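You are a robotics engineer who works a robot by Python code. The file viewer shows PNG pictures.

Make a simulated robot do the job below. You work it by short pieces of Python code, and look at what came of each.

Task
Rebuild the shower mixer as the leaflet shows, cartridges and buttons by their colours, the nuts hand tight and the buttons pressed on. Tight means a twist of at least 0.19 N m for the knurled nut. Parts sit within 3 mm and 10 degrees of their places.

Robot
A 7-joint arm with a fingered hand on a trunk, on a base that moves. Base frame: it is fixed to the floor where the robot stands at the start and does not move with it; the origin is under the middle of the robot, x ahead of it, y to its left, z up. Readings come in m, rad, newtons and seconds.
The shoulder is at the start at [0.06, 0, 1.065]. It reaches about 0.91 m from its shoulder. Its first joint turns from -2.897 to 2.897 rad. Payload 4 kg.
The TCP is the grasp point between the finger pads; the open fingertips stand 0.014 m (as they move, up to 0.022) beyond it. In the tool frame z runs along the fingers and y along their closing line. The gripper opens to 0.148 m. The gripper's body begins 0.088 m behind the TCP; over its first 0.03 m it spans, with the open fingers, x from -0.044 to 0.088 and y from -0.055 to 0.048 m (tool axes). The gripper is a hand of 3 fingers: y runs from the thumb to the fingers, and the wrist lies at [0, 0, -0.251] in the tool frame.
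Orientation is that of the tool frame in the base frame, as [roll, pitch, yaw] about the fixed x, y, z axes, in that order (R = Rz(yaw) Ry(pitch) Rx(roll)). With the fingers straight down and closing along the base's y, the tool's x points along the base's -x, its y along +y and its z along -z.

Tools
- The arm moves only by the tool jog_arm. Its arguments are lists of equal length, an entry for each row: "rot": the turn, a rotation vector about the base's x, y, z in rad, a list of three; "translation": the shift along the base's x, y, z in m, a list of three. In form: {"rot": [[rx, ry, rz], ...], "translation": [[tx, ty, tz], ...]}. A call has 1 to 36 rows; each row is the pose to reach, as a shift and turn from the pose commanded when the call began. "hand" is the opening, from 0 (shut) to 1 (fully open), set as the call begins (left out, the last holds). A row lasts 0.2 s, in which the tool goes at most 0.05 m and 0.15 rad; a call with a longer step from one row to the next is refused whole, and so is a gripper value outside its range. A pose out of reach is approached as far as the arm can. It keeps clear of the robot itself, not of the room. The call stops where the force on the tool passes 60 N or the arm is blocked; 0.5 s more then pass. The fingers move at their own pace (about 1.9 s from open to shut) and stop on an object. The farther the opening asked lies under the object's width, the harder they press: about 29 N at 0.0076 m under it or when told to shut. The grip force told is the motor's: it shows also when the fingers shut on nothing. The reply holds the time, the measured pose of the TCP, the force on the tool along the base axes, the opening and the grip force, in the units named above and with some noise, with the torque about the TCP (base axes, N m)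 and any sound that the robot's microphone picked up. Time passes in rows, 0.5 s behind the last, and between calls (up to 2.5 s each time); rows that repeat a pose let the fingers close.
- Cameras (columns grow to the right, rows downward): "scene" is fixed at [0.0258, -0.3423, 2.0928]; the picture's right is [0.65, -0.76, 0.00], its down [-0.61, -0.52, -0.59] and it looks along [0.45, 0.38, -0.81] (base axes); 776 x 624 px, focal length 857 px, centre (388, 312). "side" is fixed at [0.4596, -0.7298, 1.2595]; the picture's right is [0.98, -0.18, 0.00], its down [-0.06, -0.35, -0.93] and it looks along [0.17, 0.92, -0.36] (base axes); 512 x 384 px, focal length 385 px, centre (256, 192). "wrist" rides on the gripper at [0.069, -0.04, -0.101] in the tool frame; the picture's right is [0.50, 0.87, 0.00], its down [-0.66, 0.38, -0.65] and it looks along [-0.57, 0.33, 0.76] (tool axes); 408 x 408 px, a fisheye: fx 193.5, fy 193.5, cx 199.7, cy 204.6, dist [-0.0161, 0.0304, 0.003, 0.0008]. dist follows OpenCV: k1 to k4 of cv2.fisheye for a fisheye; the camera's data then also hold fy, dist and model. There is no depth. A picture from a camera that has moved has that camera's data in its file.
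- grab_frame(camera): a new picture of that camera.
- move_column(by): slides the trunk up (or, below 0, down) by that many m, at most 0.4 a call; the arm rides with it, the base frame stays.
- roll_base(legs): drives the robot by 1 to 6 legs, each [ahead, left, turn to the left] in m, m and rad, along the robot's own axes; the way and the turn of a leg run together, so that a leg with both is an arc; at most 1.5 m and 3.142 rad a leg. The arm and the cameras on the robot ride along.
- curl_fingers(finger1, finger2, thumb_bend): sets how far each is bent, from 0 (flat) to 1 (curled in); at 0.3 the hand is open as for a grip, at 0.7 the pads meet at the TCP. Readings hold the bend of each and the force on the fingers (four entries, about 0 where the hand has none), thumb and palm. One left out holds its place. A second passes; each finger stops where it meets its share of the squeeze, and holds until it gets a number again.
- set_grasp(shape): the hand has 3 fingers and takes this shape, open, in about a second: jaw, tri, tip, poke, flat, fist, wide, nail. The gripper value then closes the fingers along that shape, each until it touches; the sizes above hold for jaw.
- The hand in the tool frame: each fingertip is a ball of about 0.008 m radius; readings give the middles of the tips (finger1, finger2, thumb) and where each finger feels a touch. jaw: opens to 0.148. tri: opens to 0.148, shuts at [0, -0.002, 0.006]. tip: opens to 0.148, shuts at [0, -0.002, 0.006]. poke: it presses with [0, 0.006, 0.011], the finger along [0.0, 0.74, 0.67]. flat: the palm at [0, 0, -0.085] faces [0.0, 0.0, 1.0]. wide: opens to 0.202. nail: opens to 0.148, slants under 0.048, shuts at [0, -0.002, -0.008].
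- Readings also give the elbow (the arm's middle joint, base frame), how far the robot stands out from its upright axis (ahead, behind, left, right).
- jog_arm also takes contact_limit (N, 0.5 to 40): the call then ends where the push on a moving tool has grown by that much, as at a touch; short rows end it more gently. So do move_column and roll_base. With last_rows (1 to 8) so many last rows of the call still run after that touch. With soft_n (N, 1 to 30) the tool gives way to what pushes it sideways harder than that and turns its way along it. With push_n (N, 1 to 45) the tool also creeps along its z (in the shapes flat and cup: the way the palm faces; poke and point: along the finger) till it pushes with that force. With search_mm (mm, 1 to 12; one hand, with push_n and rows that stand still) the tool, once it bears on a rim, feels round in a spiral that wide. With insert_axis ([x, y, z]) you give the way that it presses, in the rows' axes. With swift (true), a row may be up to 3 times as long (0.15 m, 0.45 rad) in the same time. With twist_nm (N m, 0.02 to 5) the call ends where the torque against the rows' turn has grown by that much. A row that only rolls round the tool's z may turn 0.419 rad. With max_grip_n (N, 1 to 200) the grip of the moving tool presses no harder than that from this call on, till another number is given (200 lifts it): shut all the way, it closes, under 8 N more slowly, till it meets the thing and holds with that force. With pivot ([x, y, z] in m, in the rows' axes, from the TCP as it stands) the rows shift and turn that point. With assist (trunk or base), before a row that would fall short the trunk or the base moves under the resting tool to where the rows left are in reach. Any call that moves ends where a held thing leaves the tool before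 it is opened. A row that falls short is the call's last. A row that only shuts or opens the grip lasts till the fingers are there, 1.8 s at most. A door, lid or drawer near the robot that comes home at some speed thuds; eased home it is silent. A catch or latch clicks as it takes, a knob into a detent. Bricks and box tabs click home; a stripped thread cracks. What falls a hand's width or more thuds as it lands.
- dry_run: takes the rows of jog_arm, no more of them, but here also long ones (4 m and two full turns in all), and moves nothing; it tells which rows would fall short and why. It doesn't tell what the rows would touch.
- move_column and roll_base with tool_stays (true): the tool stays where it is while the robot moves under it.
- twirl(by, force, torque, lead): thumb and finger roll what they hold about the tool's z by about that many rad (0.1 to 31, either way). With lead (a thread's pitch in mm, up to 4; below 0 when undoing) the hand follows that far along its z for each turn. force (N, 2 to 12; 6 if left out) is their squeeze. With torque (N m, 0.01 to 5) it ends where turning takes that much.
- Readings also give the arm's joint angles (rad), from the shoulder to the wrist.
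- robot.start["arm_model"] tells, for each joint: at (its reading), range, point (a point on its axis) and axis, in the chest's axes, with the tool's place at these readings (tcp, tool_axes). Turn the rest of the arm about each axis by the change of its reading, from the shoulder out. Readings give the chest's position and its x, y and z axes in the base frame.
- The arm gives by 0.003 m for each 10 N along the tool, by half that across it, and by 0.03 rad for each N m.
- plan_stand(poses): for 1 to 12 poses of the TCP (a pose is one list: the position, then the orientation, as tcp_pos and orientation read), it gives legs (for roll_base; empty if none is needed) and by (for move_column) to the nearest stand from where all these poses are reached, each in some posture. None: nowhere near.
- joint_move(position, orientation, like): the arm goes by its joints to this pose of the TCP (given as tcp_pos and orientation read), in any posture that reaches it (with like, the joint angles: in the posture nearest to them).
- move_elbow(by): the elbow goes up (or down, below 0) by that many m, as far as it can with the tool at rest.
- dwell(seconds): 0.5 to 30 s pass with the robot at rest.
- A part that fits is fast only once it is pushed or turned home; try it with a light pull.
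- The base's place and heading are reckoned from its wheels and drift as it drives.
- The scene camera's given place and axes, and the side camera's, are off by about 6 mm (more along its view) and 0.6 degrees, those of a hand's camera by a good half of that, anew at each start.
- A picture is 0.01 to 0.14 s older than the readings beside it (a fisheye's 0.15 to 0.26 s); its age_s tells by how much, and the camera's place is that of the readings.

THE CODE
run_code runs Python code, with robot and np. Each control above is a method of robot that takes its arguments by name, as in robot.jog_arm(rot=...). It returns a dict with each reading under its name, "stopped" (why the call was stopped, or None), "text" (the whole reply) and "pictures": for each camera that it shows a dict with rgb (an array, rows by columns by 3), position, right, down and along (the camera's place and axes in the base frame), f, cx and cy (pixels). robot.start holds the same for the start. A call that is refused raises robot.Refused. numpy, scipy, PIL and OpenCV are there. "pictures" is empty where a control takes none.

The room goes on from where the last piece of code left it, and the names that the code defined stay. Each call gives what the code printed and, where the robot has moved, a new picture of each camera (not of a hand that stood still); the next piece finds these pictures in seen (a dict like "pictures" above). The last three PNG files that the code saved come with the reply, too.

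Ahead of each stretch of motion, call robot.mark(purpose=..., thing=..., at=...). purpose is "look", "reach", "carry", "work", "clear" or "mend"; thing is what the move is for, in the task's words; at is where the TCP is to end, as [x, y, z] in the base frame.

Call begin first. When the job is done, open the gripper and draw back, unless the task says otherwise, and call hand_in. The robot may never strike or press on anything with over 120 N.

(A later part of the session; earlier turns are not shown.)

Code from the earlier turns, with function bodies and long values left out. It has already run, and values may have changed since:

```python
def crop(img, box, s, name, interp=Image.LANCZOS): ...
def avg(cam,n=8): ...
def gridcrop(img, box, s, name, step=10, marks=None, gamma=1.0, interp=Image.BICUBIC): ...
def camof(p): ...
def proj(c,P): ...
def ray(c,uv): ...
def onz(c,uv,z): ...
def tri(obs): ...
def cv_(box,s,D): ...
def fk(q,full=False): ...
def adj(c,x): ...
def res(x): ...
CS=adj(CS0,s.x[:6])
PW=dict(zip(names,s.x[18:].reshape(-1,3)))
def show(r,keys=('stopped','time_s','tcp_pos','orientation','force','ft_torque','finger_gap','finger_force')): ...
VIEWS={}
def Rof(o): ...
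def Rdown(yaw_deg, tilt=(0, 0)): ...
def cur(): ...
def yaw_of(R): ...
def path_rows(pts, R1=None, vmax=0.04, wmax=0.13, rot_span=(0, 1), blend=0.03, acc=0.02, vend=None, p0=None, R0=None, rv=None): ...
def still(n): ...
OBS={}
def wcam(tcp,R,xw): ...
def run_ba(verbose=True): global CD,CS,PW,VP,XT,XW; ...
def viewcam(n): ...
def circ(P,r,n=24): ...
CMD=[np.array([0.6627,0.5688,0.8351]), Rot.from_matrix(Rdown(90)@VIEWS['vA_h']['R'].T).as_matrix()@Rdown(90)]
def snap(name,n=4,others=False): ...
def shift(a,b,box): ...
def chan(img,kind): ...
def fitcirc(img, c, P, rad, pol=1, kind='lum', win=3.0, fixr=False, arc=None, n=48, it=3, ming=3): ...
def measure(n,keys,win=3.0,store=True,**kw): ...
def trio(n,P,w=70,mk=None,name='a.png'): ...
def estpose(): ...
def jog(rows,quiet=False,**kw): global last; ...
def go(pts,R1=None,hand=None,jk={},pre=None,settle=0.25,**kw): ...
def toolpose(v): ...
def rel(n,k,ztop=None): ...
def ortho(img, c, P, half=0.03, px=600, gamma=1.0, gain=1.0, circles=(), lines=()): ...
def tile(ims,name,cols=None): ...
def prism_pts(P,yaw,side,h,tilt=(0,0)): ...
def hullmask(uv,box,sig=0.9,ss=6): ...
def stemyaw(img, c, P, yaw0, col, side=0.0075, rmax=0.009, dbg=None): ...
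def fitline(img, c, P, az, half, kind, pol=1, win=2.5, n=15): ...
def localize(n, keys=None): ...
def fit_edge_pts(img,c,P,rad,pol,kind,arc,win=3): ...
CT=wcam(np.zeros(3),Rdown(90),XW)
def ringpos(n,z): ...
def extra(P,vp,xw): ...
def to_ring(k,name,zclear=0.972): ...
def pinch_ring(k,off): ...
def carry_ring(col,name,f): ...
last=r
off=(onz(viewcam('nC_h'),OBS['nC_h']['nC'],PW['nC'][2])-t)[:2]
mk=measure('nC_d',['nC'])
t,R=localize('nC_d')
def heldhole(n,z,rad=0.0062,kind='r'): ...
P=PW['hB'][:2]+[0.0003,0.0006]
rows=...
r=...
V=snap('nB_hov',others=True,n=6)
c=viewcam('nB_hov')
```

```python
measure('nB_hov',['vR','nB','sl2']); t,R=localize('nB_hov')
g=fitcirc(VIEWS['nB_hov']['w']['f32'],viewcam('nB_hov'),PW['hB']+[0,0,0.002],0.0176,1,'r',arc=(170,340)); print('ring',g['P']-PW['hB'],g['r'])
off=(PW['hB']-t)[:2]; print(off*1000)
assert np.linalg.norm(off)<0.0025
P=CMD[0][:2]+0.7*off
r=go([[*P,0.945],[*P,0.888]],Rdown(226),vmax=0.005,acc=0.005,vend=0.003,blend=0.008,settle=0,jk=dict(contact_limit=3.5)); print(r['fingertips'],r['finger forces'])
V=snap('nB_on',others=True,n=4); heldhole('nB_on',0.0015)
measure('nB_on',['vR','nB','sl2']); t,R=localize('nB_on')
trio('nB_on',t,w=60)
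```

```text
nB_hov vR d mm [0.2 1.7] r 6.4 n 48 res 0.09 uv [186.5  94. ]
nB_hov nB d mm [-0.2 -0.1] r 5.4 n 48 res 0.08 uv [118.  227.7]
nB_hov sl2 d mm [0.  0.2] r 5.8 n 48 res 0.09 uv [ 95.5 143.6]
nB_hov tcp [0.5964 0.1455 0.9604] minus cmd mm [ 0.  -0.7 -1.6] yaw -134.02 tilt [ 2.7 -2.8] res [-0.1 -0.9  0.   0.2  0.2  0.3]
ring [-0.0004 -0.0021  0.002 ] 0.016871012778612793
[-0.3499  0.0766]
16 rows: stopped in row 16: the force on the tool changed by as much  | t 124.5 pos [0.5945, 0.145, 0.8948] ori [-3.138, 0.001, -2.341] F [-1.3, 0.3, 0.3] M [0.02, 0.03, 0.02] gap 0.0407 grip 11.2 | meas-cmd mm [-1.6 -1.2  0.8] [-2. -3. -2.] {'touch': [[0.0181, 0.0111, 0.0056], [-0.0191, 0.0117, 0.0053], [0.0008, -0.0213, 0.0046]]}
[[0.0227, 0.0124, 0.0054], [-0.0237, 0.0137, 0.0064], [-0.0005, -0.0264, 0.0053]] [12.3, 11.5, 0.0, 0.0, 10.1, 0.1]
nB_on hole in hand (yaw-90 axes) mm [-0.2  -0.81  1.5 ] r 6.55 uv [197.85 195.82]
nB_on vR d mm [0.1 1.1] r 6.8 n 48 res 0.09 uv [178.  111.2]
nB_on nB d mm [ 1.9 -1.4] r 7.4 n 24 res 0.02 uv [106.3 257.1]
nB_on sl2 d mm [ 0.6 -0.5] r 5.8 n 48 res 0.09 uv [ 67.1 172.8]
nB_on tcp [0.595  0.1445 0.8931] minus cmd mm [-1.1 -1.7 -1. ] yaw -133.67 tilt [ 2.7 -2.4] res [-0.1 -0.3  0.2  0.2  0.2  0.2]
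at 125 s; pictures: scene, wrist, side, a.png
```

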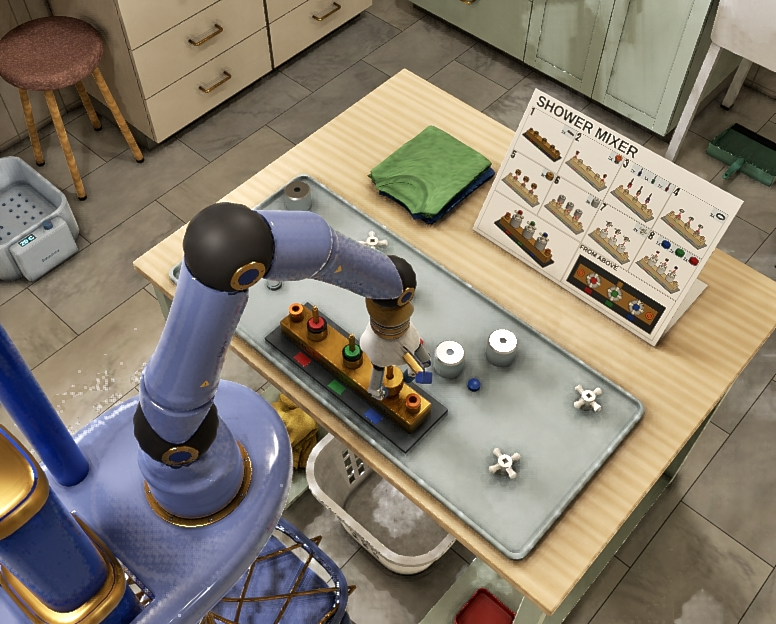

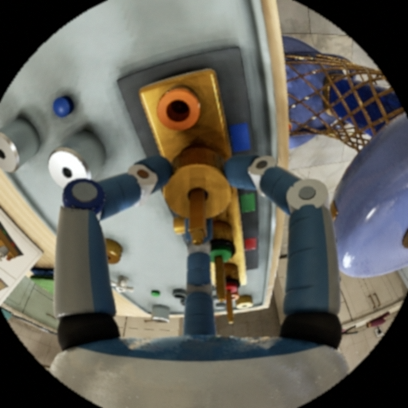

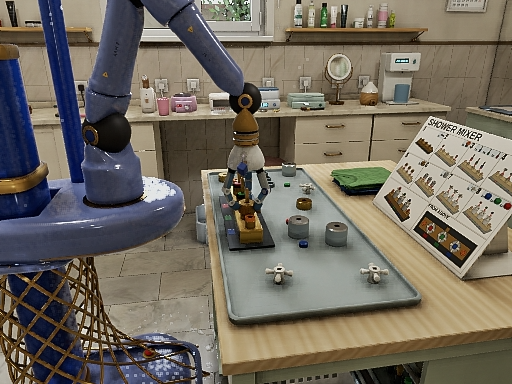

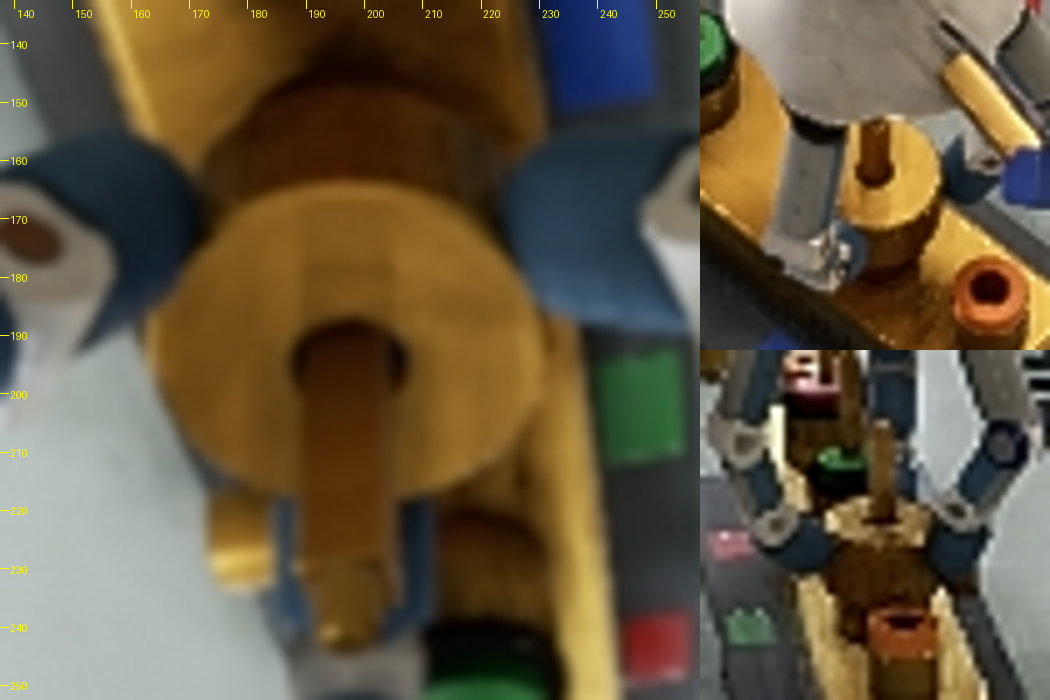

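```python
def roll_rows(total,step,dz=None,ease=True):
    n=int(np.ceil(abs(total)/step))+(1 if ease else 0)
    w=np.ones(n)
    if ease: w[0]=w[-1]=0.5
    a=np.cumsum(w)/w.sum()*total
    T=np.zeros((n,3))
    if dz is not None: T[:,2]=dz(np.arange(1,n+1)/n)
    return dict(translation=T.tolist(),rot=[[0,0,-float(x)] for x in a])
robot.mark(purpose="work",thing="first knurled nut",at=[0.596,0.1456,0.89])
r=jog(roll_rows(5.3,0.27),push_n=4,twist_nm=0.15,max_grip_n=7); print(r['text'])
V=snap('nB_t1',others=True,n=4); print(toolpose(V)[0]); heldhole('nB_t1',0.0015)
trio('nB_t1',toolpose(V)[0],w=60)
```

```text
21 rows: ok | t 129.2 pos [0.5952, 0.1458, 0.8927] ori [-3.141, 0.002, -1.358] F [-2.5, -1.6, 3.0] M [-0.03, 0.03, 0.03] gap 0.0417 grip 6.6 | meas-cmd mm [-0.9 -0.4  1.4] [ 2. -0. -2.] {'touch': [[0.0189, 0.01, 0.0056], [-0.0177, 0.0115, 0.0053], [0.0004, -0.0227, 0.0056]]}
time_s: 129.2
tcp_pos: [0.5952, 0.1458, 0.8927]
orientation: [-3.141, 0.002, -1.358]
force: [-2.5, -1.6, 3.0]
ft_torque: [-0.03, 0.03, 0.03]
finger_gap: 0.0417
finger_force: 6.6
shape: tip
bend: [0.6, 0.6, 0.58]
finger forces: [8.1, 6.4, 0.1, 0.0, 5.0, 0.0]
fingertips: [[0.0245, 0.0127, 0.0058], [-0.0235, 0.015, 0.0058], [-0.0006, -0.0282, 0.0047]]
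touch: [[0.0189, 0.01, 0.0056], [-0.0177, 0.0115, 0.0053], [0.0004, -0.0227, 0.0056]]
joint angles: [-0.295, 0.309, -0.658, 2.253, 0.311, 0.665, 2.342]
elbow: [0.402, 0.2599, 1.3783]
joints allow a turn about the tool's z of: [1.396, -6.283]
trunk travel left (down, up): [-0.5, 0.09]
robot x, y, heading: [0.213, 0.2445, 0.001]
stands out: [0.462, 0.309, 0.33, 0.286]
chest position: [0.2104, 0.2445, 1.0658]
chest axes: [[1.0, -0.0007, 0.0002], [0.0007, 1.0, 0.0001], [-0.0002, -0.0001, 1.0]]
[0.5954 0.1458 0.8916]
nB_t1 hole in hand (yaw-90 axes) mm [ 0.07 -0.87  1.5 ] r 6.56 uv [198.16 196.06]
at 129 s; pictures: scene, wrist, side, a.png
```

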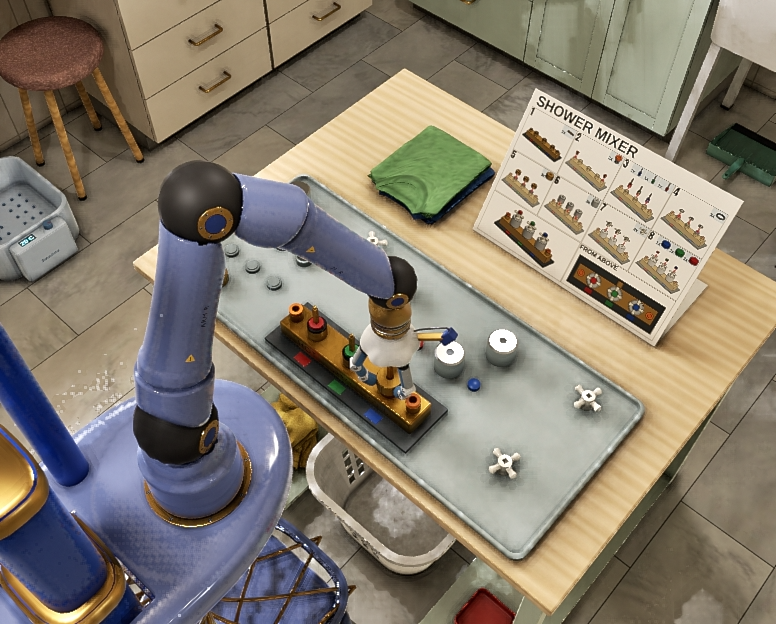

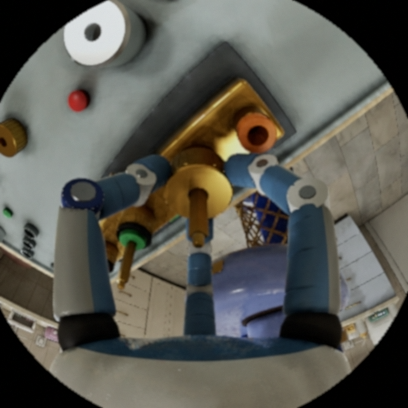

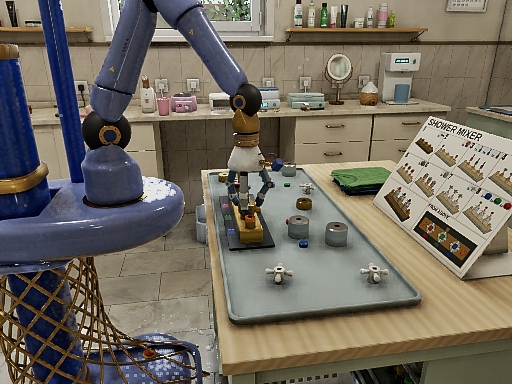

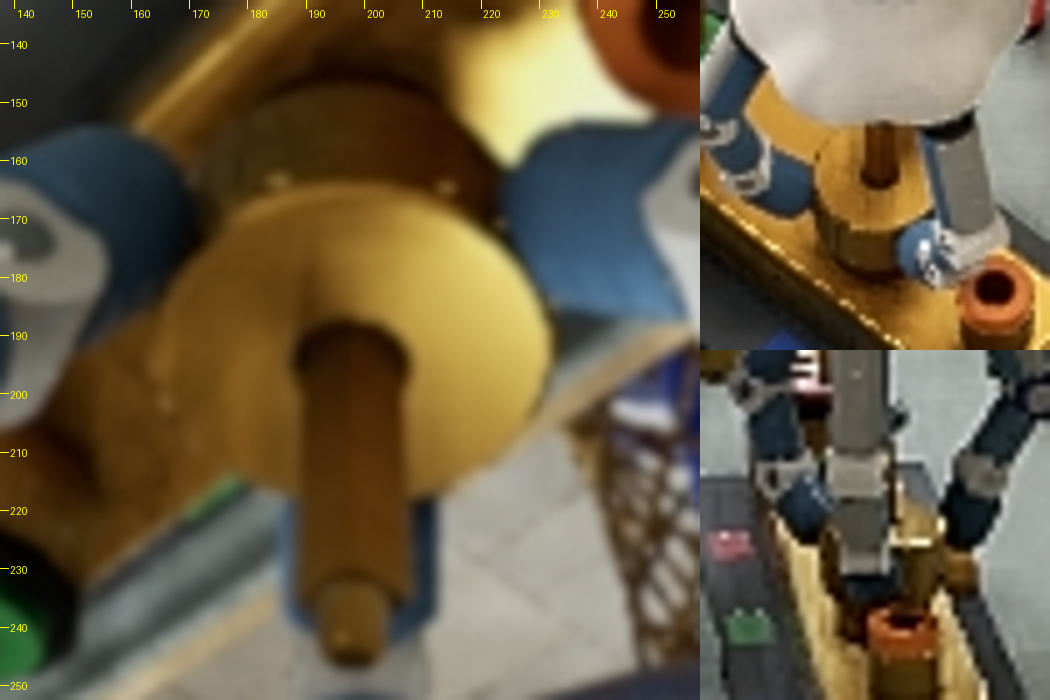

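```python
def rewind(total,dxy=(0,0),dz=0.0,lift=0.006,hand=0.355):
    up=0.0003*max(last['force'][2],0)
    n=int(np.ceil(total/0.41))+1; w=np.ones(n); w[0]=w[-1]=0.5; a=np.cumsum(w)/w.sum()*total
    top=[dxy[0],dxy[1],up+lift]
    T=[[0,0,up],top]+[top]*n+[[dxy[0],dxy[1],up+dz]]
    W=[[0,0,0]]*2+[[0,0,float(x)] for x in a]+[[0,0,float(total)]]
    return jog(dict(translation=T,rot=W),hand=hand)
def regrip(g=7):
    r=jog(still(2),hand=0.0,max_grip_n=g)
    assert 0.038<r['finger_gap']<0.046 and all(t is not None for t in r.get('touch',[None])), 'no grip'
    return r
r=rewind(5.3,dxy=(-0.0005,-0.0003),dz=0.0005); print(r['joint angles'])
V=snap('nB_o1',n=4); print(toolpose(V)[0]); heldhole('nB_o1',0.0015)
r=regrip()
r=jog(roll_rows(5.3,0.27),push_n=3,twist_nm=0.15); print(r['text'])
V=snap('nB_t2',others=True,n=4); print(toolpose(V)[0]); heldhole('nB_t2',0.0015)
trio('nB_t2',toolpose(V)[0],w=60)
```

```text
17 rows: ok | t 134.2 pos [0.5952, 0.1457, 0.8928] ori [3.138, 0.001, -2.34] F [-0.6, -0.5, -0.1] M [0.01, -0.01, 0.0] gap 0.0537 grip 0.1 | meas-cmd mm [-0.4 -0.2  0.1] [ 3.  2. -1.] {}
[0.571, 0.262, 0.304, 2.253, -0.127, 0.642, -2.548]
[0.5956 0.1464 0.8906]
nB_o1 hole in hand (yaw-90 axes) mm [ 0.13 -0.07  1.5 ] r 6.57 uv [198.86 195.24]
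2 rows: ok | t 135.6 pos [0.5949, 0.1458, 0.8925] ori [3.142, 0.0, -2.343] F [-0.5, -0.5, 0.5] M [-0.05, 0.0, 0.0] gap 0.0415 grip 6.8 | meas-cmd mm [-0.7 -0.1 -0.2] [-0. -0. -4.] {'mean force': [-0.31, 0.02, 0.23], 'touch': [[0.0192, 0.0108, 0.0064], [-0.0195, 0.0112, 0.0059], [-0.0003, -0.0221, 0.0048]]}
21 rows: ok | t 140.5 pos [0.5948, 0.1457, 0.8896] ori [3.139, 0.001, -1.357] F [-0.4, -1.1, 3.3] M [0.0, -0.02, 0.0] gap 0.0415 grip 6.7 | meas-cmd mm [-0.8 -0.2  1.5] [ 0.  3. -1.] {'touch': [[0.0184, 0.011, 0.0049], [-0.0191, 0.0109, 0.0054], [0.0001, -0.0223, 0.0047]]}
time_s: 140.5
tcp_pos: [0.5948, 0.1457, 0.8896]
orientation: [3.139, 0.001, -1.357]
force: [-0.4, -1.1, 3.3]
ft_torque: [0.0, -0.02, 0.0]
finger_gap: 0.0415
finger_force: 6.7
shape: tip
bend: [0.6, 0.6, 0.58]
finger forces: [6.6, 6.1, 0.1, 0.0, 5.9, 0.1]
fingertips: [[0.0222, 0.0134, 0.0055], [-0.0237, 0.0129, 0.0048], [-0.0001, -0.0284, 0.0054]]
touch: [[0.0184, 0.011, 0.0049], [-0.0191, 0.0109, 0.0054], [0.0001, -0.0223, 0.0047]]
joint angles: [-0.354, 0.332, -0.726, 2.257, 0.358, 0.665, 2.295]
elbow: [0.4032, 0.2679, 1.3729]
joints allow a turn about the tool's z of: [1.396, -6.283]
trunk travel left (down, up): [-0.5, 0.09]
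robot x, y, heading: [0.2131, 0.2445, 0.001]
stands out: [0.462, 0.309, 0.33, 0.286]
chest position: [0.2106, 0.2448, 1.0658]
chest axes: [[1.0, -0.0006, 0.0001], [0.0006, 1.0, -0.0002], [-0.0001, 0.0002, 1.0]]
[0.5948 0.1466 0.8889]
nB_t2 hole in hand (yaw-90 axes) mm [ 0.35 -2.16  1.5 ] r 6.73 uv [197.55 197.58]
at 141 s; pictures: scene, wrist, side, a.png
```

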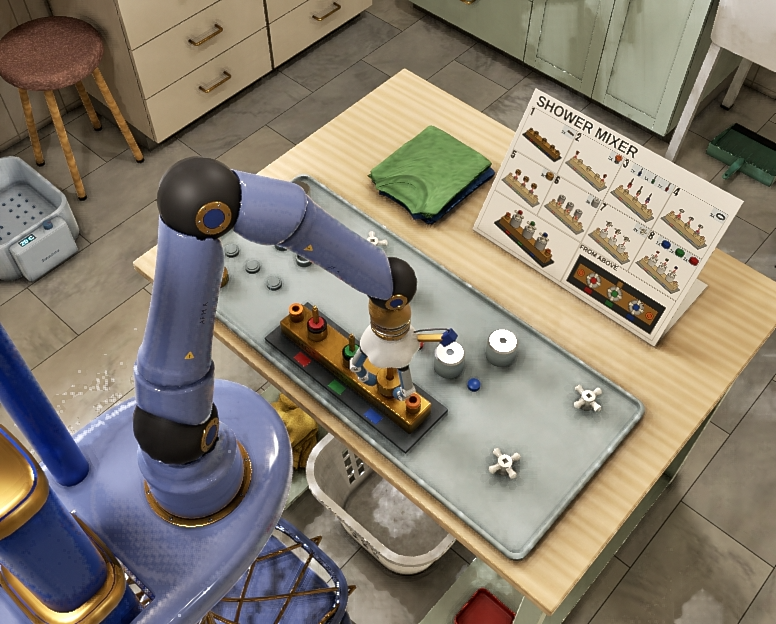

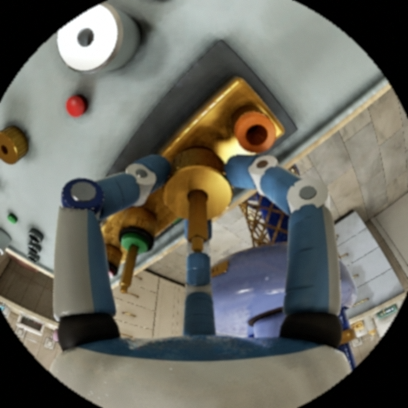

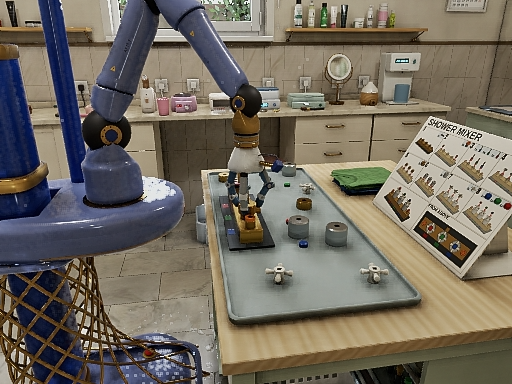

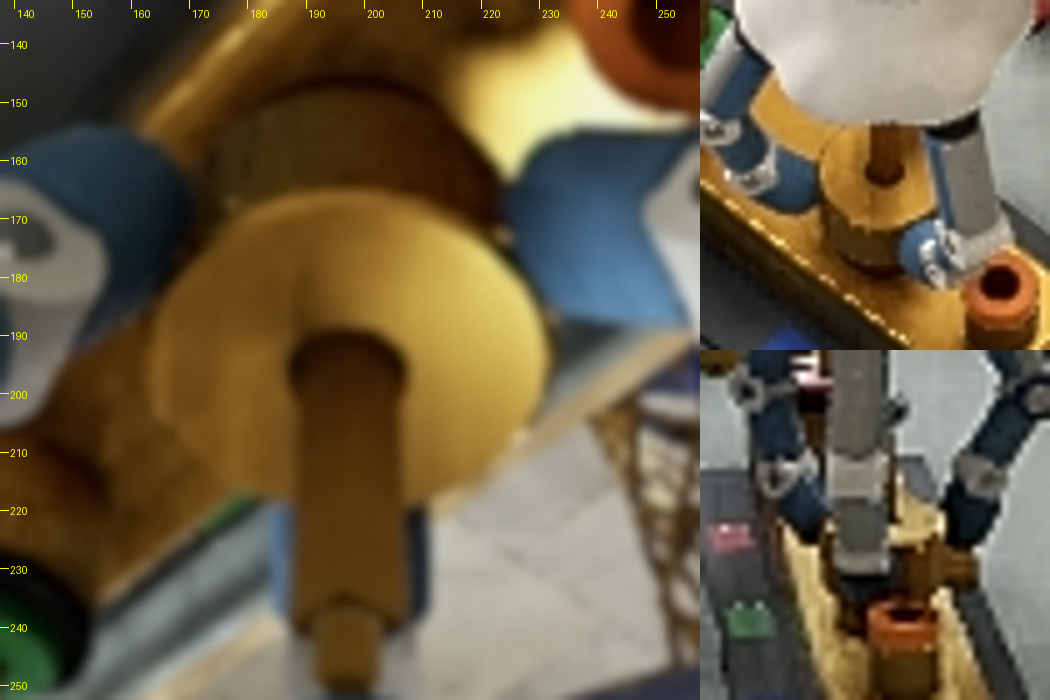

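```python
r=rewind(5.3,dz=0.0012); print(r['joint angles'])
V=snap('nB_o2',n=4); print(toolpose(V)[0]); heldhole('nB_o2',0.0015)
r=regrip()
r=jog(roll_rows(5.3,0.22),push_n=2,twist_nm=0.15); print(r['text'])
V=snap('nB_t3',others=True,n=4); print(toolpose(V)[0],yaw_of(CMD[1])); heldhole('nB_t3',0.0015)
trio('nB_t3',toolpose(V)[0],w=60)
```

```text
17 rows: ok | t 144.3 pos [0.5948, 0.1463, 0.8911] ori [-3.141, -0.001, -2.341] F [0.1, -0.2, -0.3] M [-0.02, 0.01, 0.01] gap 0.0518 grip 0.0 | meas-cmd mm [-0.8  0.4  0.8] [-1.  0. -2.] {}
[0.541, 0.262, 0.271, 2.255, -0.119, 0.639, -2.555]
[0.595  0.1456 0.8903]
nB_o2 hole in hand (yaw-90 axes) mm [ 0.03 -0.46  1.5 ] r 6.52 uv [198.43 195.59]
2 rows: ok | t 145.5 pos [0.5948, 0.1465, 0.8907] ori [-3.14, -0.001, -2.344] F [-0.7, 0.3, 0.4] M [-0.03, 0.02, -0.02] gap 0.0404 grip 7.2 | meas-cmd mm [-0.8  0.6  0.4] [-2. -0. -5.] {'mean force': [-0.11, 0.32, 0.1], 'touch': [[0.0189, 0.0094, 0.0066], [-0.0184, 0.0109, 0.0063], [-0.0003, -0.0218, 0.0049]]}
26 rows: ok | t 151.2 pos [0.5942, 0.1457, 0.8889] ori [-3.137, 0.005, -1.359] F [0.8, -1.3, 2.2] M [-0.01, -0.02, 0.09] gap 0.0408 grip 6.8 | meas-cmd mm [-1.4 -0.2  1.2] [ 6. -3. -3.] {'touch': [[0.0182, 0.0104, 0.0056], [-0.0191, 0.011, 0.0056], [-0.001, -0.0216, 0.0048]]}
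time_s: 151.2
tcp_pos: [0.5942, 0.1457, 0.8889]
orientation: [-3.137, 0.005, -1.359]
force: [0.8, -1.3, 2.2]
ft_torque: [-0.01, -0.02, 0.09]
finger_gap: 0.0408
finger_force: 6.8
shape: tip
bend: [0.6, 0.6, 0.59]
finger forces: [6.3, 6.2, 0.0, 0.0, 6.6, 0.0]
fingertips: [[0.0225, 0.0125, 0.006], [-0.0236, 0.0127, 0.0054], [-0.0004, -0.0283, 0.0053]]
touch: [[0.0182, 0.0104, 0.0056], [-0.0191, 0.011, 0.0056], [-0.001, -0.0216, 0.0048]]
joint angles: [-0.377, 0.339, -0.757, 2.26, 0.387, 0.663, 2.269]
elbow: [0.4058, 0.271, 1.3726]
joints allow a turn about the tool's z of: [1.396, -6.283]
trunk travel left (down, up): [-0.5, 0.09]
robot x, y, heading: [0.2131, 0.2445, 0.001]
stands out: [0.461, 0.309, 0.33, 0.286]
chest position: [0.2107, 0.2445, 1.0658]
chest axes: [[1.0, -0.0006, 0.0], [0.0006, 1.0, 0.0001], [0.0, -0.0001, 1.0]]
[0.5947 0.1457 0.8878] -77.66763141933629
nB_t3 hole in hand (yaw-90 axes) mm [ 0.33 -1.7   1.5 ] r 6.67 uv [197.87 197.09]
at 151 s; pictures: scene, wrist, side, a.png
```

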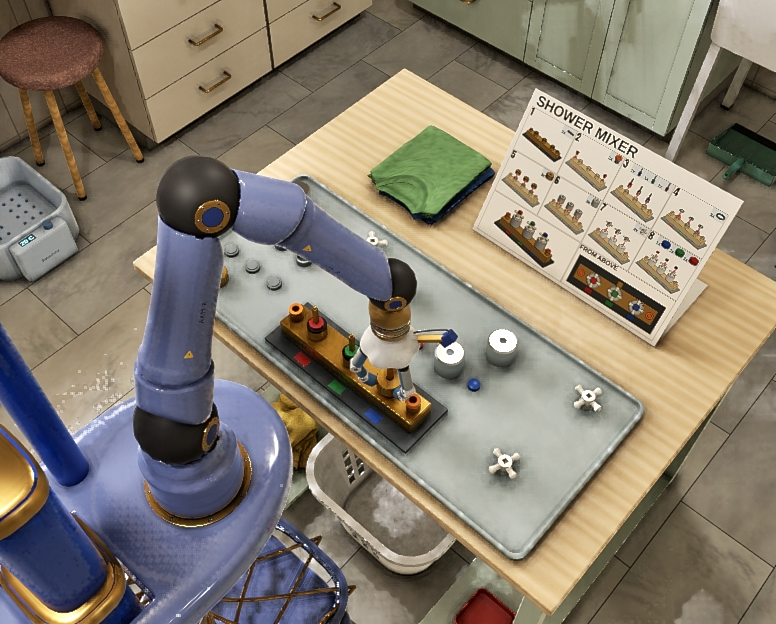

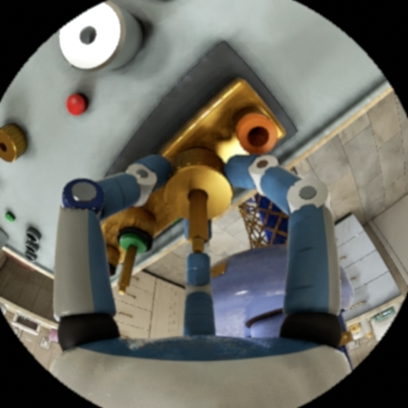

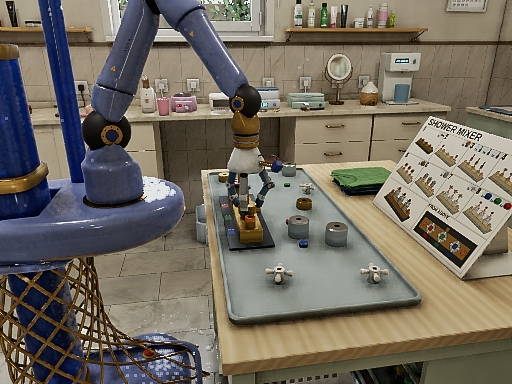

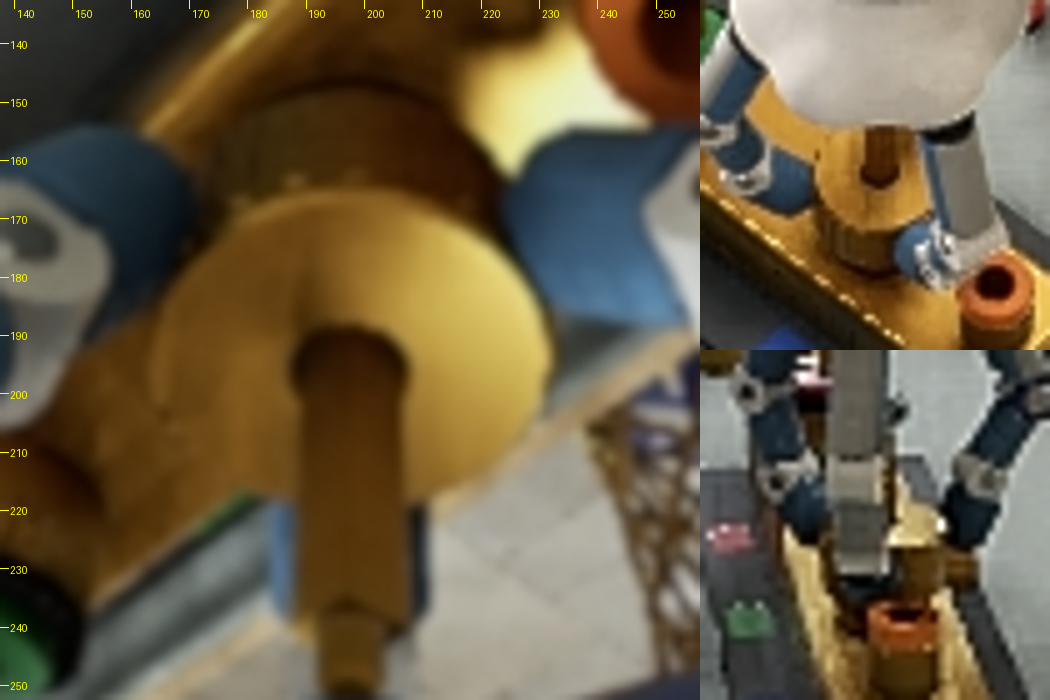

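```python
rows=roll_rows(0.72,0.03,ease=False)
rows['translation']=[[0,0,0]]*2+rows['translation']; rows['rot']=[[0,0,0]]*2+rows['rot']
y0=yaw_of(CMD[1])
r=jog(rows,twist_nm=0.17,max_grip_n=16,hand=0.0); print(r['text']); print(y0,yaw_of(CMD[1]))
```

```text
26 rows: ok | t 156.8 pos [0.5939, 0.1458, 0.8885] ori [-3.136, 0.004, -2.071] F [-0.6, -0.5, 0.6] M [-0.03, -0.02, 0.03] gap 0.0411 grip 15.7 | meas-cmd mm [-1.7 -0.1  0.8] [ 1. -7.  5.] {'touch': [[0.0184, 0.0112, 0.0053], [-0.0184, 0.0102, 0.0059], [0.0002, -0.0224, 0.0039]]}
time_s: 156.8
tcp_pos: [0.5939, 0.1458, 0.8885]
orientation: [-3.136, 0.004, -2.071]
force: [-0.6, -0.5, 0.6]
ft_torque: [-0.03, -0.02, 0.03]
finger_gap: 0.0411
finger_force: 15.7
shape: tip
bend: [0.6, 0.6, 0.59]
finger forces: [14.1, 14.8, 0.0, 0.0, 14.1, 0.0]
fingertips: [[0.0221, 0.0139, 0.0048], [-0.0242, 0.0136, 0.0048], [0.0001, -0.0272, 0.0054]]
touch: [[0.0184, 0.0112, 0.0053], [-0.0184, 0.0102, 0.0059], [0.0002, -0.0224, 0.0039]]
joint angles: [-0.572, 0.422, -0.995, 2.264, 0.56, 0.712, 2.82]
elbow: [0.4165, 0.303, 1.3625]
joints allow a turn about the tool's z of: [0.698, -6.283]
trunk travel left (down, up): [-0.5, 0.09]
robot x, y, heading: [0.2131, 0.2445, 0.001]
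stands out: [0.451, 0.309, 0.33, 0.286]
chest position: [0.2107, 0.2449, 1.0656]
chest axes: [[1.0, -0.0007, 0.0], [0.0007, 1.0, -0.0003], [0.0, 0.0003, 1.0]]
-77.66763141933629 -118.92059266875557
at 157 s; pictures: scene, wrist, side
```

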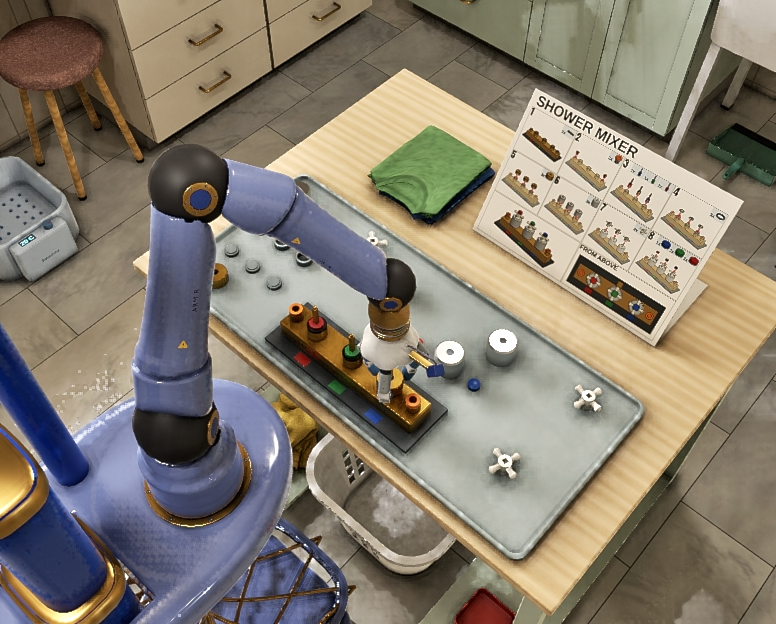

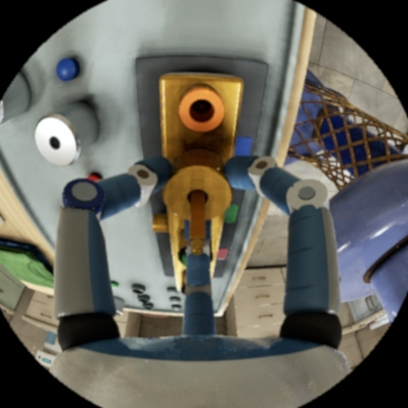

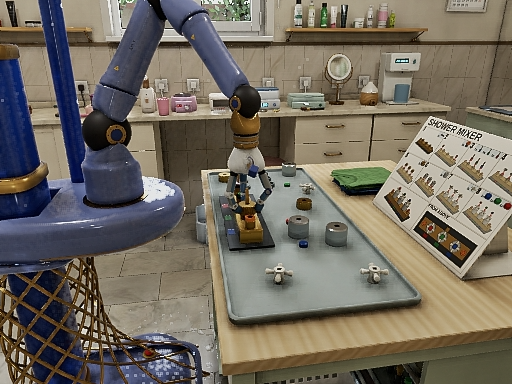

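```python
V=snap('nB_t4',others=True,n=6); heldhole('nB_t4',0.0015)
ims=[]
for n in ('nB_on','nB_t1','nB_t2','nB_t3','nB_t4'):
    ims.append(gridcrop(VIEWS[n]['w']['rgb'],(182,140,214,260),9,None,gamma=0.7))
    t,R=toolpose(VIEWS[n]); 
    f=fitcirc(VIEWS[n]['w']['f32'],CT,[0,0,0.0025],0.0215,-1,'r',arc=(95,145),fixr=True)
    print(n,t[2],f and f['uv'])
tile(ims,'a.png')
u=proj(CS,PW['hB'])[0].astype(int)
tile([gridcrop(VIEWS[n]['sd']['rgb'],(232,185,262,230),9,None,gamma=0.7) for n in ('nB_on','nB_t1','nB_t2','nB_t3','nB_t4')],'b.png')
```

```text
nB_t4 hole in hand (yaw-90 axes) mm [ 0.5  -2.21  1.5 ] r 6.66 uv [197.71 197.73]
nB_on 0.893251728952981 [197.899 194.184]
nB_t1 0.8915992190946367 [197.3765 194.292 ]
nB_t2 0.8889073439702413 None
nB_t3 0.8878478910523335 None
nB_t4 0.887565438796901 [197.5892 195.4352]
at 157 s; pictures: a.png, b.png
```

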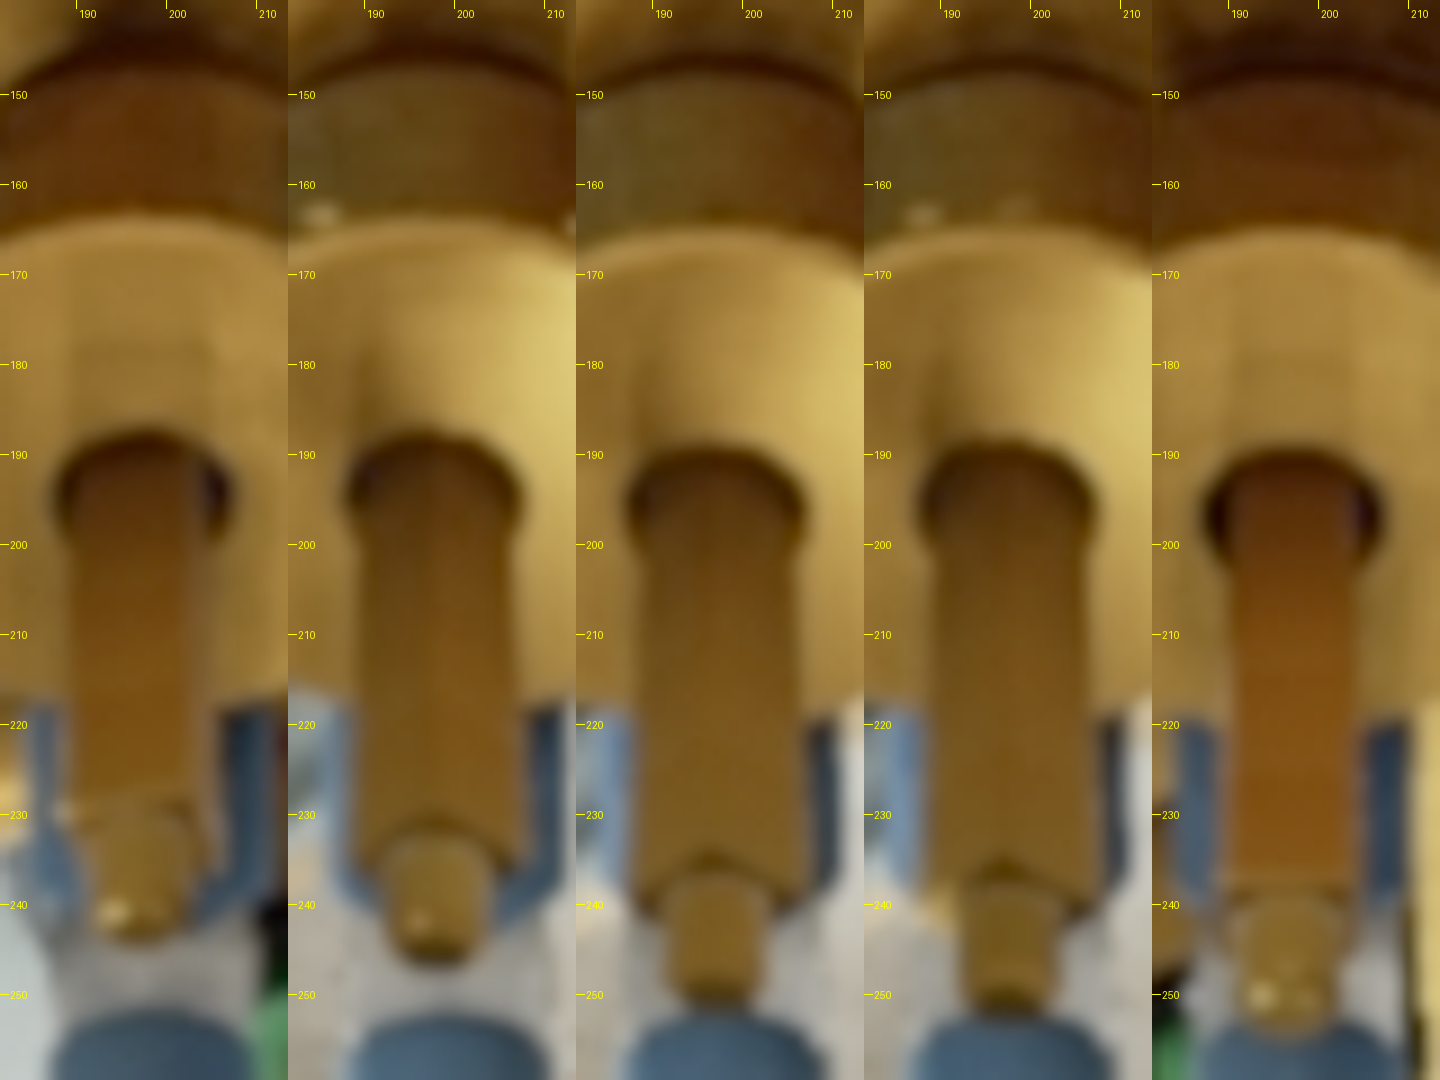

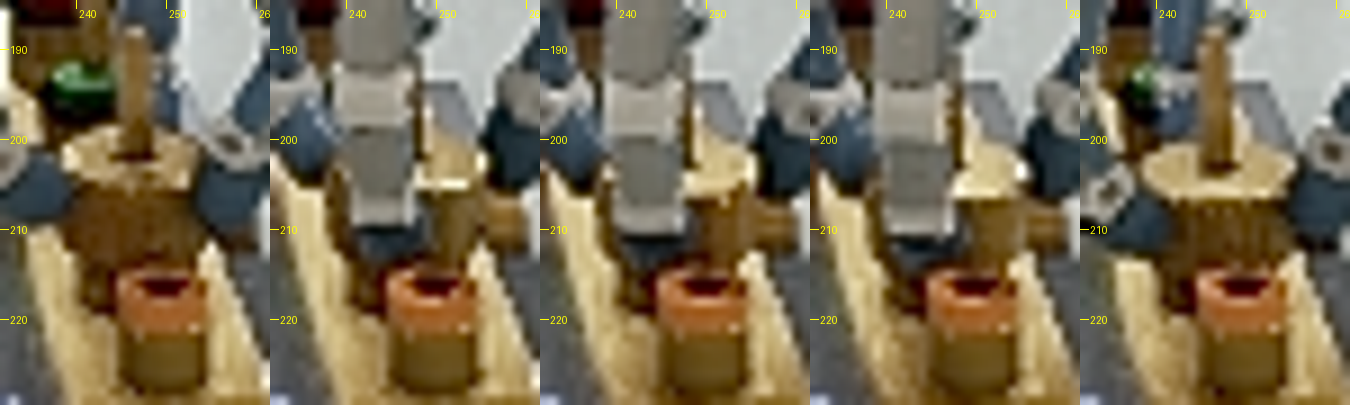

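```python
r=rewind(5.7,dxy=(0.0003,0),dz=0.0018); print(r['joint angles'])
r=regrip(9)
y0=yaw_of(CMD[1])
r=jog(roll_rows(5.0,0.22),push_n=2,twist_nm=0.15); print(r['text'])
V=snap('nB_t5',others=True,n=4); print(toolpose(V)[0],y0,yaw_of(CMD[1])); heldhole('nB_t5',0.0015)
trio('nB_t5',toolpose(V)[0],w=65)
```

```text
18 rows: ok | t 161.7 pos [0.596, 0.1458, 0.8912] ori [3.141, 0.003, -2.659] F [0.5, 0.2, 0.6] M [-0.01, 0.01, 0.0] gap 0.0515 grip 0.1 | meas-cmd mm [ 0.1 -0.1  1.5] [ 2. -2. -0.] {}
[0.435, 0.26, 0.15, 2.257, -0.059, 0.628, -2.293]
2 rows: ok | t 162.8 pos [0.5958, 0.1457, 0.8913] ori [3.141, 0.003, -2.662] F [0.4, -0.8, -0.3] M [-0.01, -0.02, 0.04] gap 0.0385 grip 9.1 | meas-cmd mm [-0.1 -0.2  1.6] [ 2. -2. -3.] {'mean force': [0.11, -0.48, 0.22], 'touch': [[0.0191, 0.0108, 0.0065], [-0.0191, 0.0115, 0.0063], [0.0006, -0.0209, 0.0061]]}
24 rows: stopped in row 23: the torque grew by the amount asked; the  | t 168.0 pos [0.5962, 0.1469, 0.8892] ori [-3.14, 0.0, -1.012] F [1.0, -0.6, -0.3] M [-0.03, 0.01, 0.13] gap 0.0392 grip 9.2 | meas-cmd mm [0.3 1.  0.4] [ 1. -1. -1.] {'touch': [[0.0194, 0.0113, 0.0054], [-0.019, 0.0102, 0.0052], [0.0008, -0.0207, 0.0052]]}
time_s: 168.0
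tcp_pos: [0.5962, 0.1469, 0.8892]
orientation: [-3.14, 0.0, -1.012]
force: [1.0, -0.6, -0.3]
ft_torque: [-0.03, 0.01, 0.13]
finger_gap: 0.0392
finger_force: 9.2
shape: tip
bend: [0.59, 0.6, 0.6]
finger forces: [8.0, 8.0, 0.1, 0.1, 9.1, 0.0]
fingertips: [[0.0252, 0.0134, 0.0051], [-0.0233, 0.0144, 0.0048], [0.0, -0.0265, 0.0059]]
touch: [[0.0194, 0.0113, 0.0054], [-0.019, 0.0102, 0.0052], [0.0008, -0.0207, 0.0052]]
joint angles: [-0.38, 0.344, -0.754, 2.26, 0.386, 0.663, 1.929]
elbow: [0.4072, 0.2747, 1.3739]
joints allow a turn about the tool's z of: [1.745, -6.283]
trunk travel left (down, up): [-0.501, 0.089]
robot x, y, heading: [0.2131, 0.2445, 0.001]
stands out: [0.484, 0.309, 0.33, 0.286]
chest position: [0.2099, 0.2449, 1.0646]
chest axes: [[1.0, -0.0008, -0.0001], [0.0008, 1.0, -0.0001], [0.0001, 0.0001, 1.0]]
stopped in row 23: the torque grew by the amount asked; the commanded pose is now the measured one
[0.5964 0.147  0.8874] -152.3346494441863 -57.95040990429077
nB_t5 hole in hand (yaw-90 axes) mm [ 1.04 -0.48  1.5 ] r 6.57 uv [199.79 196.23]
at 168 s; pictures: scene, wrist, side, a.png
```

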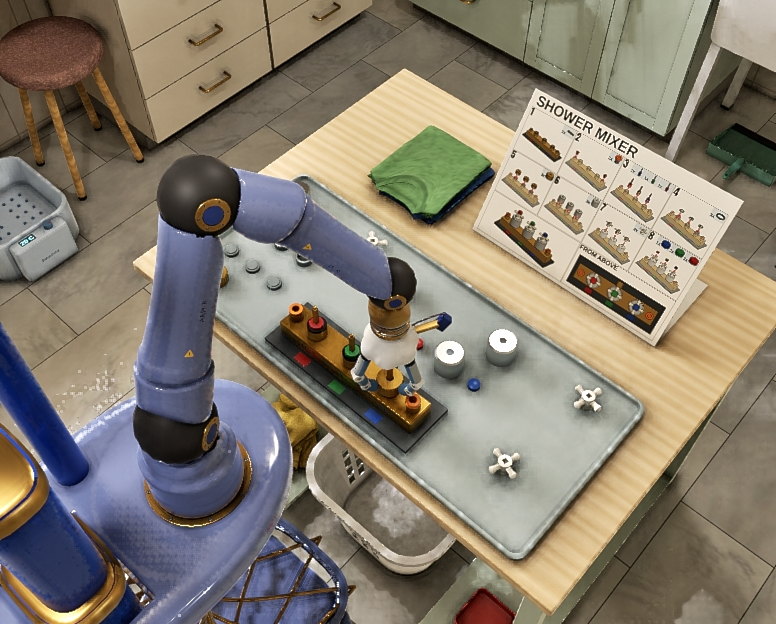

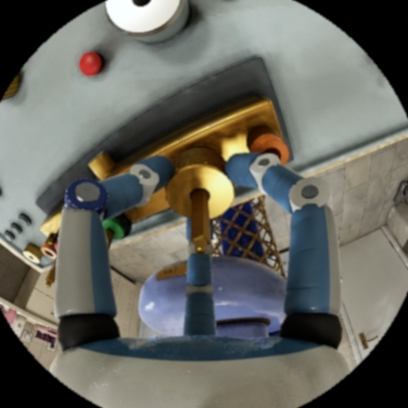

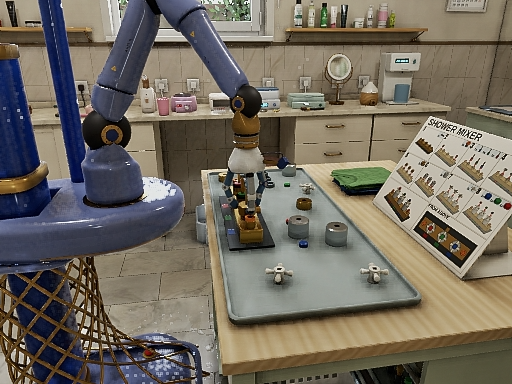

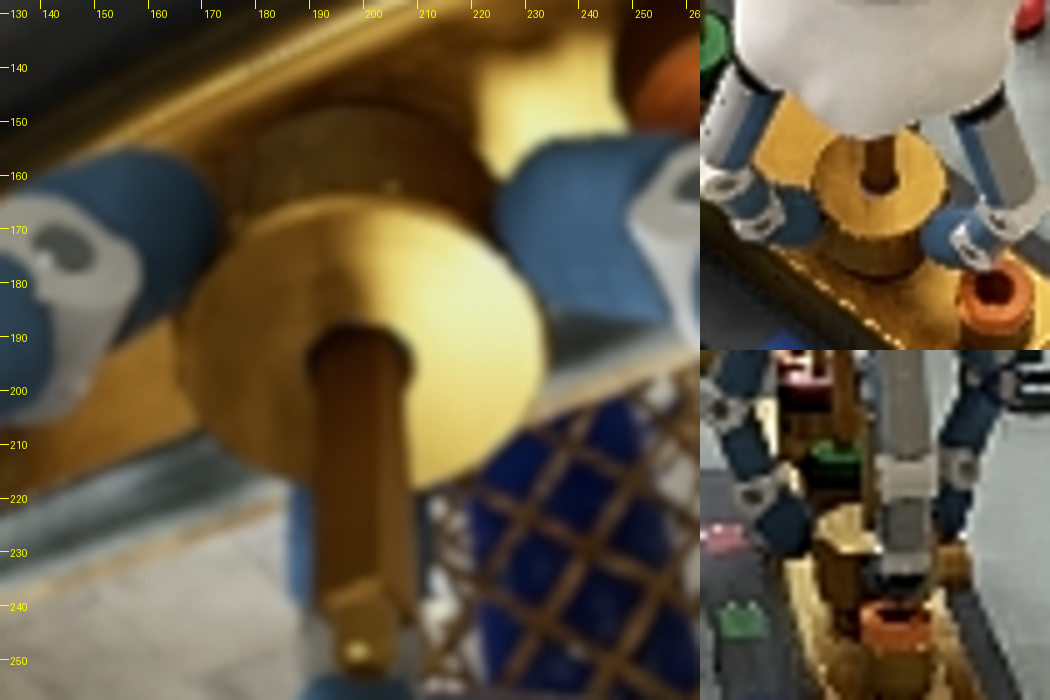

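```python
rows=roll_rows(0.9,0.04,ease=False)
rows['translation']=[[0,0,0]]*2+rows['translation']; rows['rot']=[[0,0,0]]*2+rows['rot']
y0=yaw_of(CMD[1])
r=jog(rows,twist_nm=0.14,max_grip_n=18,hand=0.0); print(r['text']); print(y0,yaw_of(CMD[1]))
```

```text
25 rows: stopped in row 5: the torque grew by the amount asked; the c | t 169.3 pos [0.5964, 0.1468, 0.889] ori [-3.14, 0.0, -1.044] F [0.0, -1.4, 1.2] M [-0.02, 0.0, 0.18] gap 0.039 grip 17.9 | meas-cmd mm [0.5 0.9 0.2] [ 1. -1. -0.] {'touch': [[0.0187, 0.011, 0.0054], [-0.0182, 0.0104, 0.0057], [0.0, -0.021, 0.006]]}
time_s: 169.3
tcp_pos: [0.5964, 0.1468, 0.889]
orientation: [-3.14, 0.0, -1.044]
force: [0.0, -1.4, 1.2]
ft_torque: [-0.02, 0.0, 0.18]
finger_gap: 0.039
finger_force: 17.9
shape: tip
bend: [0.6, 0.6, 0.6]
finger forces: [16.4, 16.3, 0.0, 0.0, 17.3, 0.0]
fingertips: [[0.0234, 0.0124, 0.0052], [-0.0233, 0.0144, 0.0048], [0.0, -0.0265, 0.0059]]
touch: [[0.0187, 0.011, 0.0054], [-0.0182, 0.0104, 0.0057], [0.0, -0.021, 0.006]]
joint angles: [-0.384, 0.347, -0.761, 2.258, 0.393, 0.663, 1.953]
elbow: [0.4102, 0.2777, 1.3744]
joints allow a turn about the tool's z of: [1.745, -6.283]
trunk travel left (down, up): [-0.501, 0.089]
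robot x, y, heading: [0.2131, 0.2445, 0.001]
stands out: [0.483, 0.309, 0.33, 0.286]
chest position: [0.2098, 0.2449, 1.0647]
chest axes: [[1.0, -0.0007, 0.0], [0.0007, 1.0, 0.0], [0.0, 0.0, 1.0]]
stopped in row 5: the torque grew by the amount asked; the commanded pose is now the measured one
-57.95040990429077 -59.80006713422398
at 169 s; pictures: scene, wrist, side
```

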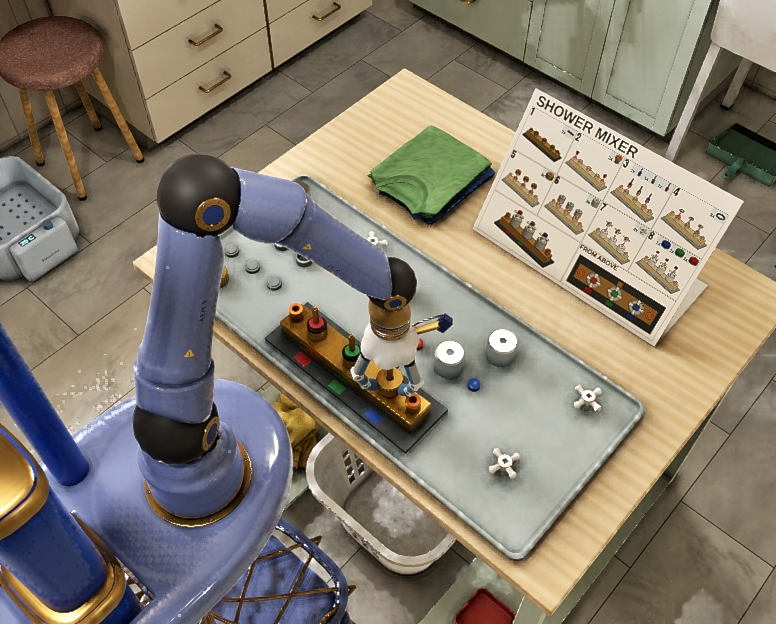

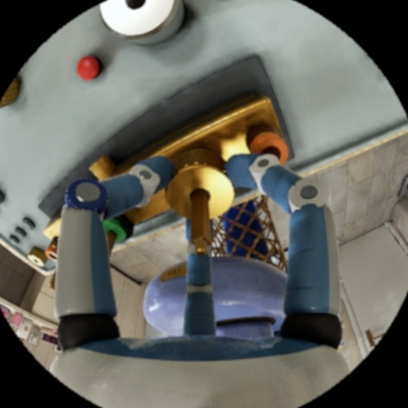

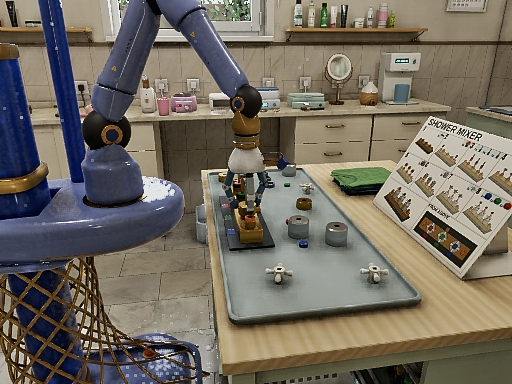

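```python
r=jog(dict(translation=[[0,0,0]]*3,rot=[[0,0,-0.014],[0,0,-0.028],[0,0,-0.028]])); print(r['text'])
```

```text
3 rows: ok | t 169.9 pos [0.5964, 0.1468, 0.8889] ori [-3.141, 0.001, -1.069] F [0.6, -0.4, -0.6] M [0.0, 0.0, 0.34] gap 0.039 grip 17.9 | meas-cmd mm [0.5 0.9 0.1] [ 1. -0.  3.] {'touch': [[0.0189, 0.0114, 0.0048], [-0.0188, 0.011, 0.0046], [0.0011, -0.0215, 0.0065]]}
time_s: 169.9
tcp_pos: [0.5964, 0.1468, 0.8889]
orientation: [-3.141, 0.001, -1.069]
force: [0.6, -0.4, -0.6]
ft_torque: [0.0, 0.0, 0.34]
finger_gap: 0.039
finger_force: 17.9
shape: tip
bend: [0.6, 0.6, 0.6]
finger forces: [16.9, 16.8, 0.0, 0.0, 18.1, 0.0]
fingertips: [[0.0234, 0.0124, 0.0052], [-0.0233, 0.0144, 0.0048], [0.0, -0.0265, 0.0059]]
touch: [[0.0189, 0.0114, 0.0048], [-0.0188, 0.011, 0.0046], [0.0011, -0.0215, 0.0065]]
joint angles: [-0.389, 0.349, -0.766, 2.258, 0.396, 0.665, 1.974]
elbow: [0.4102, 0.2777, 1.3744]
joints allow a turn about the tool's z of: [1.745, -6.283]
trunk travel left (down, up): [-0.501, 0.089]
robot x, y, heading: [0.2131, 0.2445, 0.001]
stands out: [0.481, 0.309, 0.33, 0.286]
chest position: [0.2098, 0.2449, 1.0647]
chest axes: [[1.0, -0.0006, 0.0], [0.0006, 1.0, 0.0], [0.0, 0.0, 1.0]]
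at 170 s; pictures: scene, wrist, side
```

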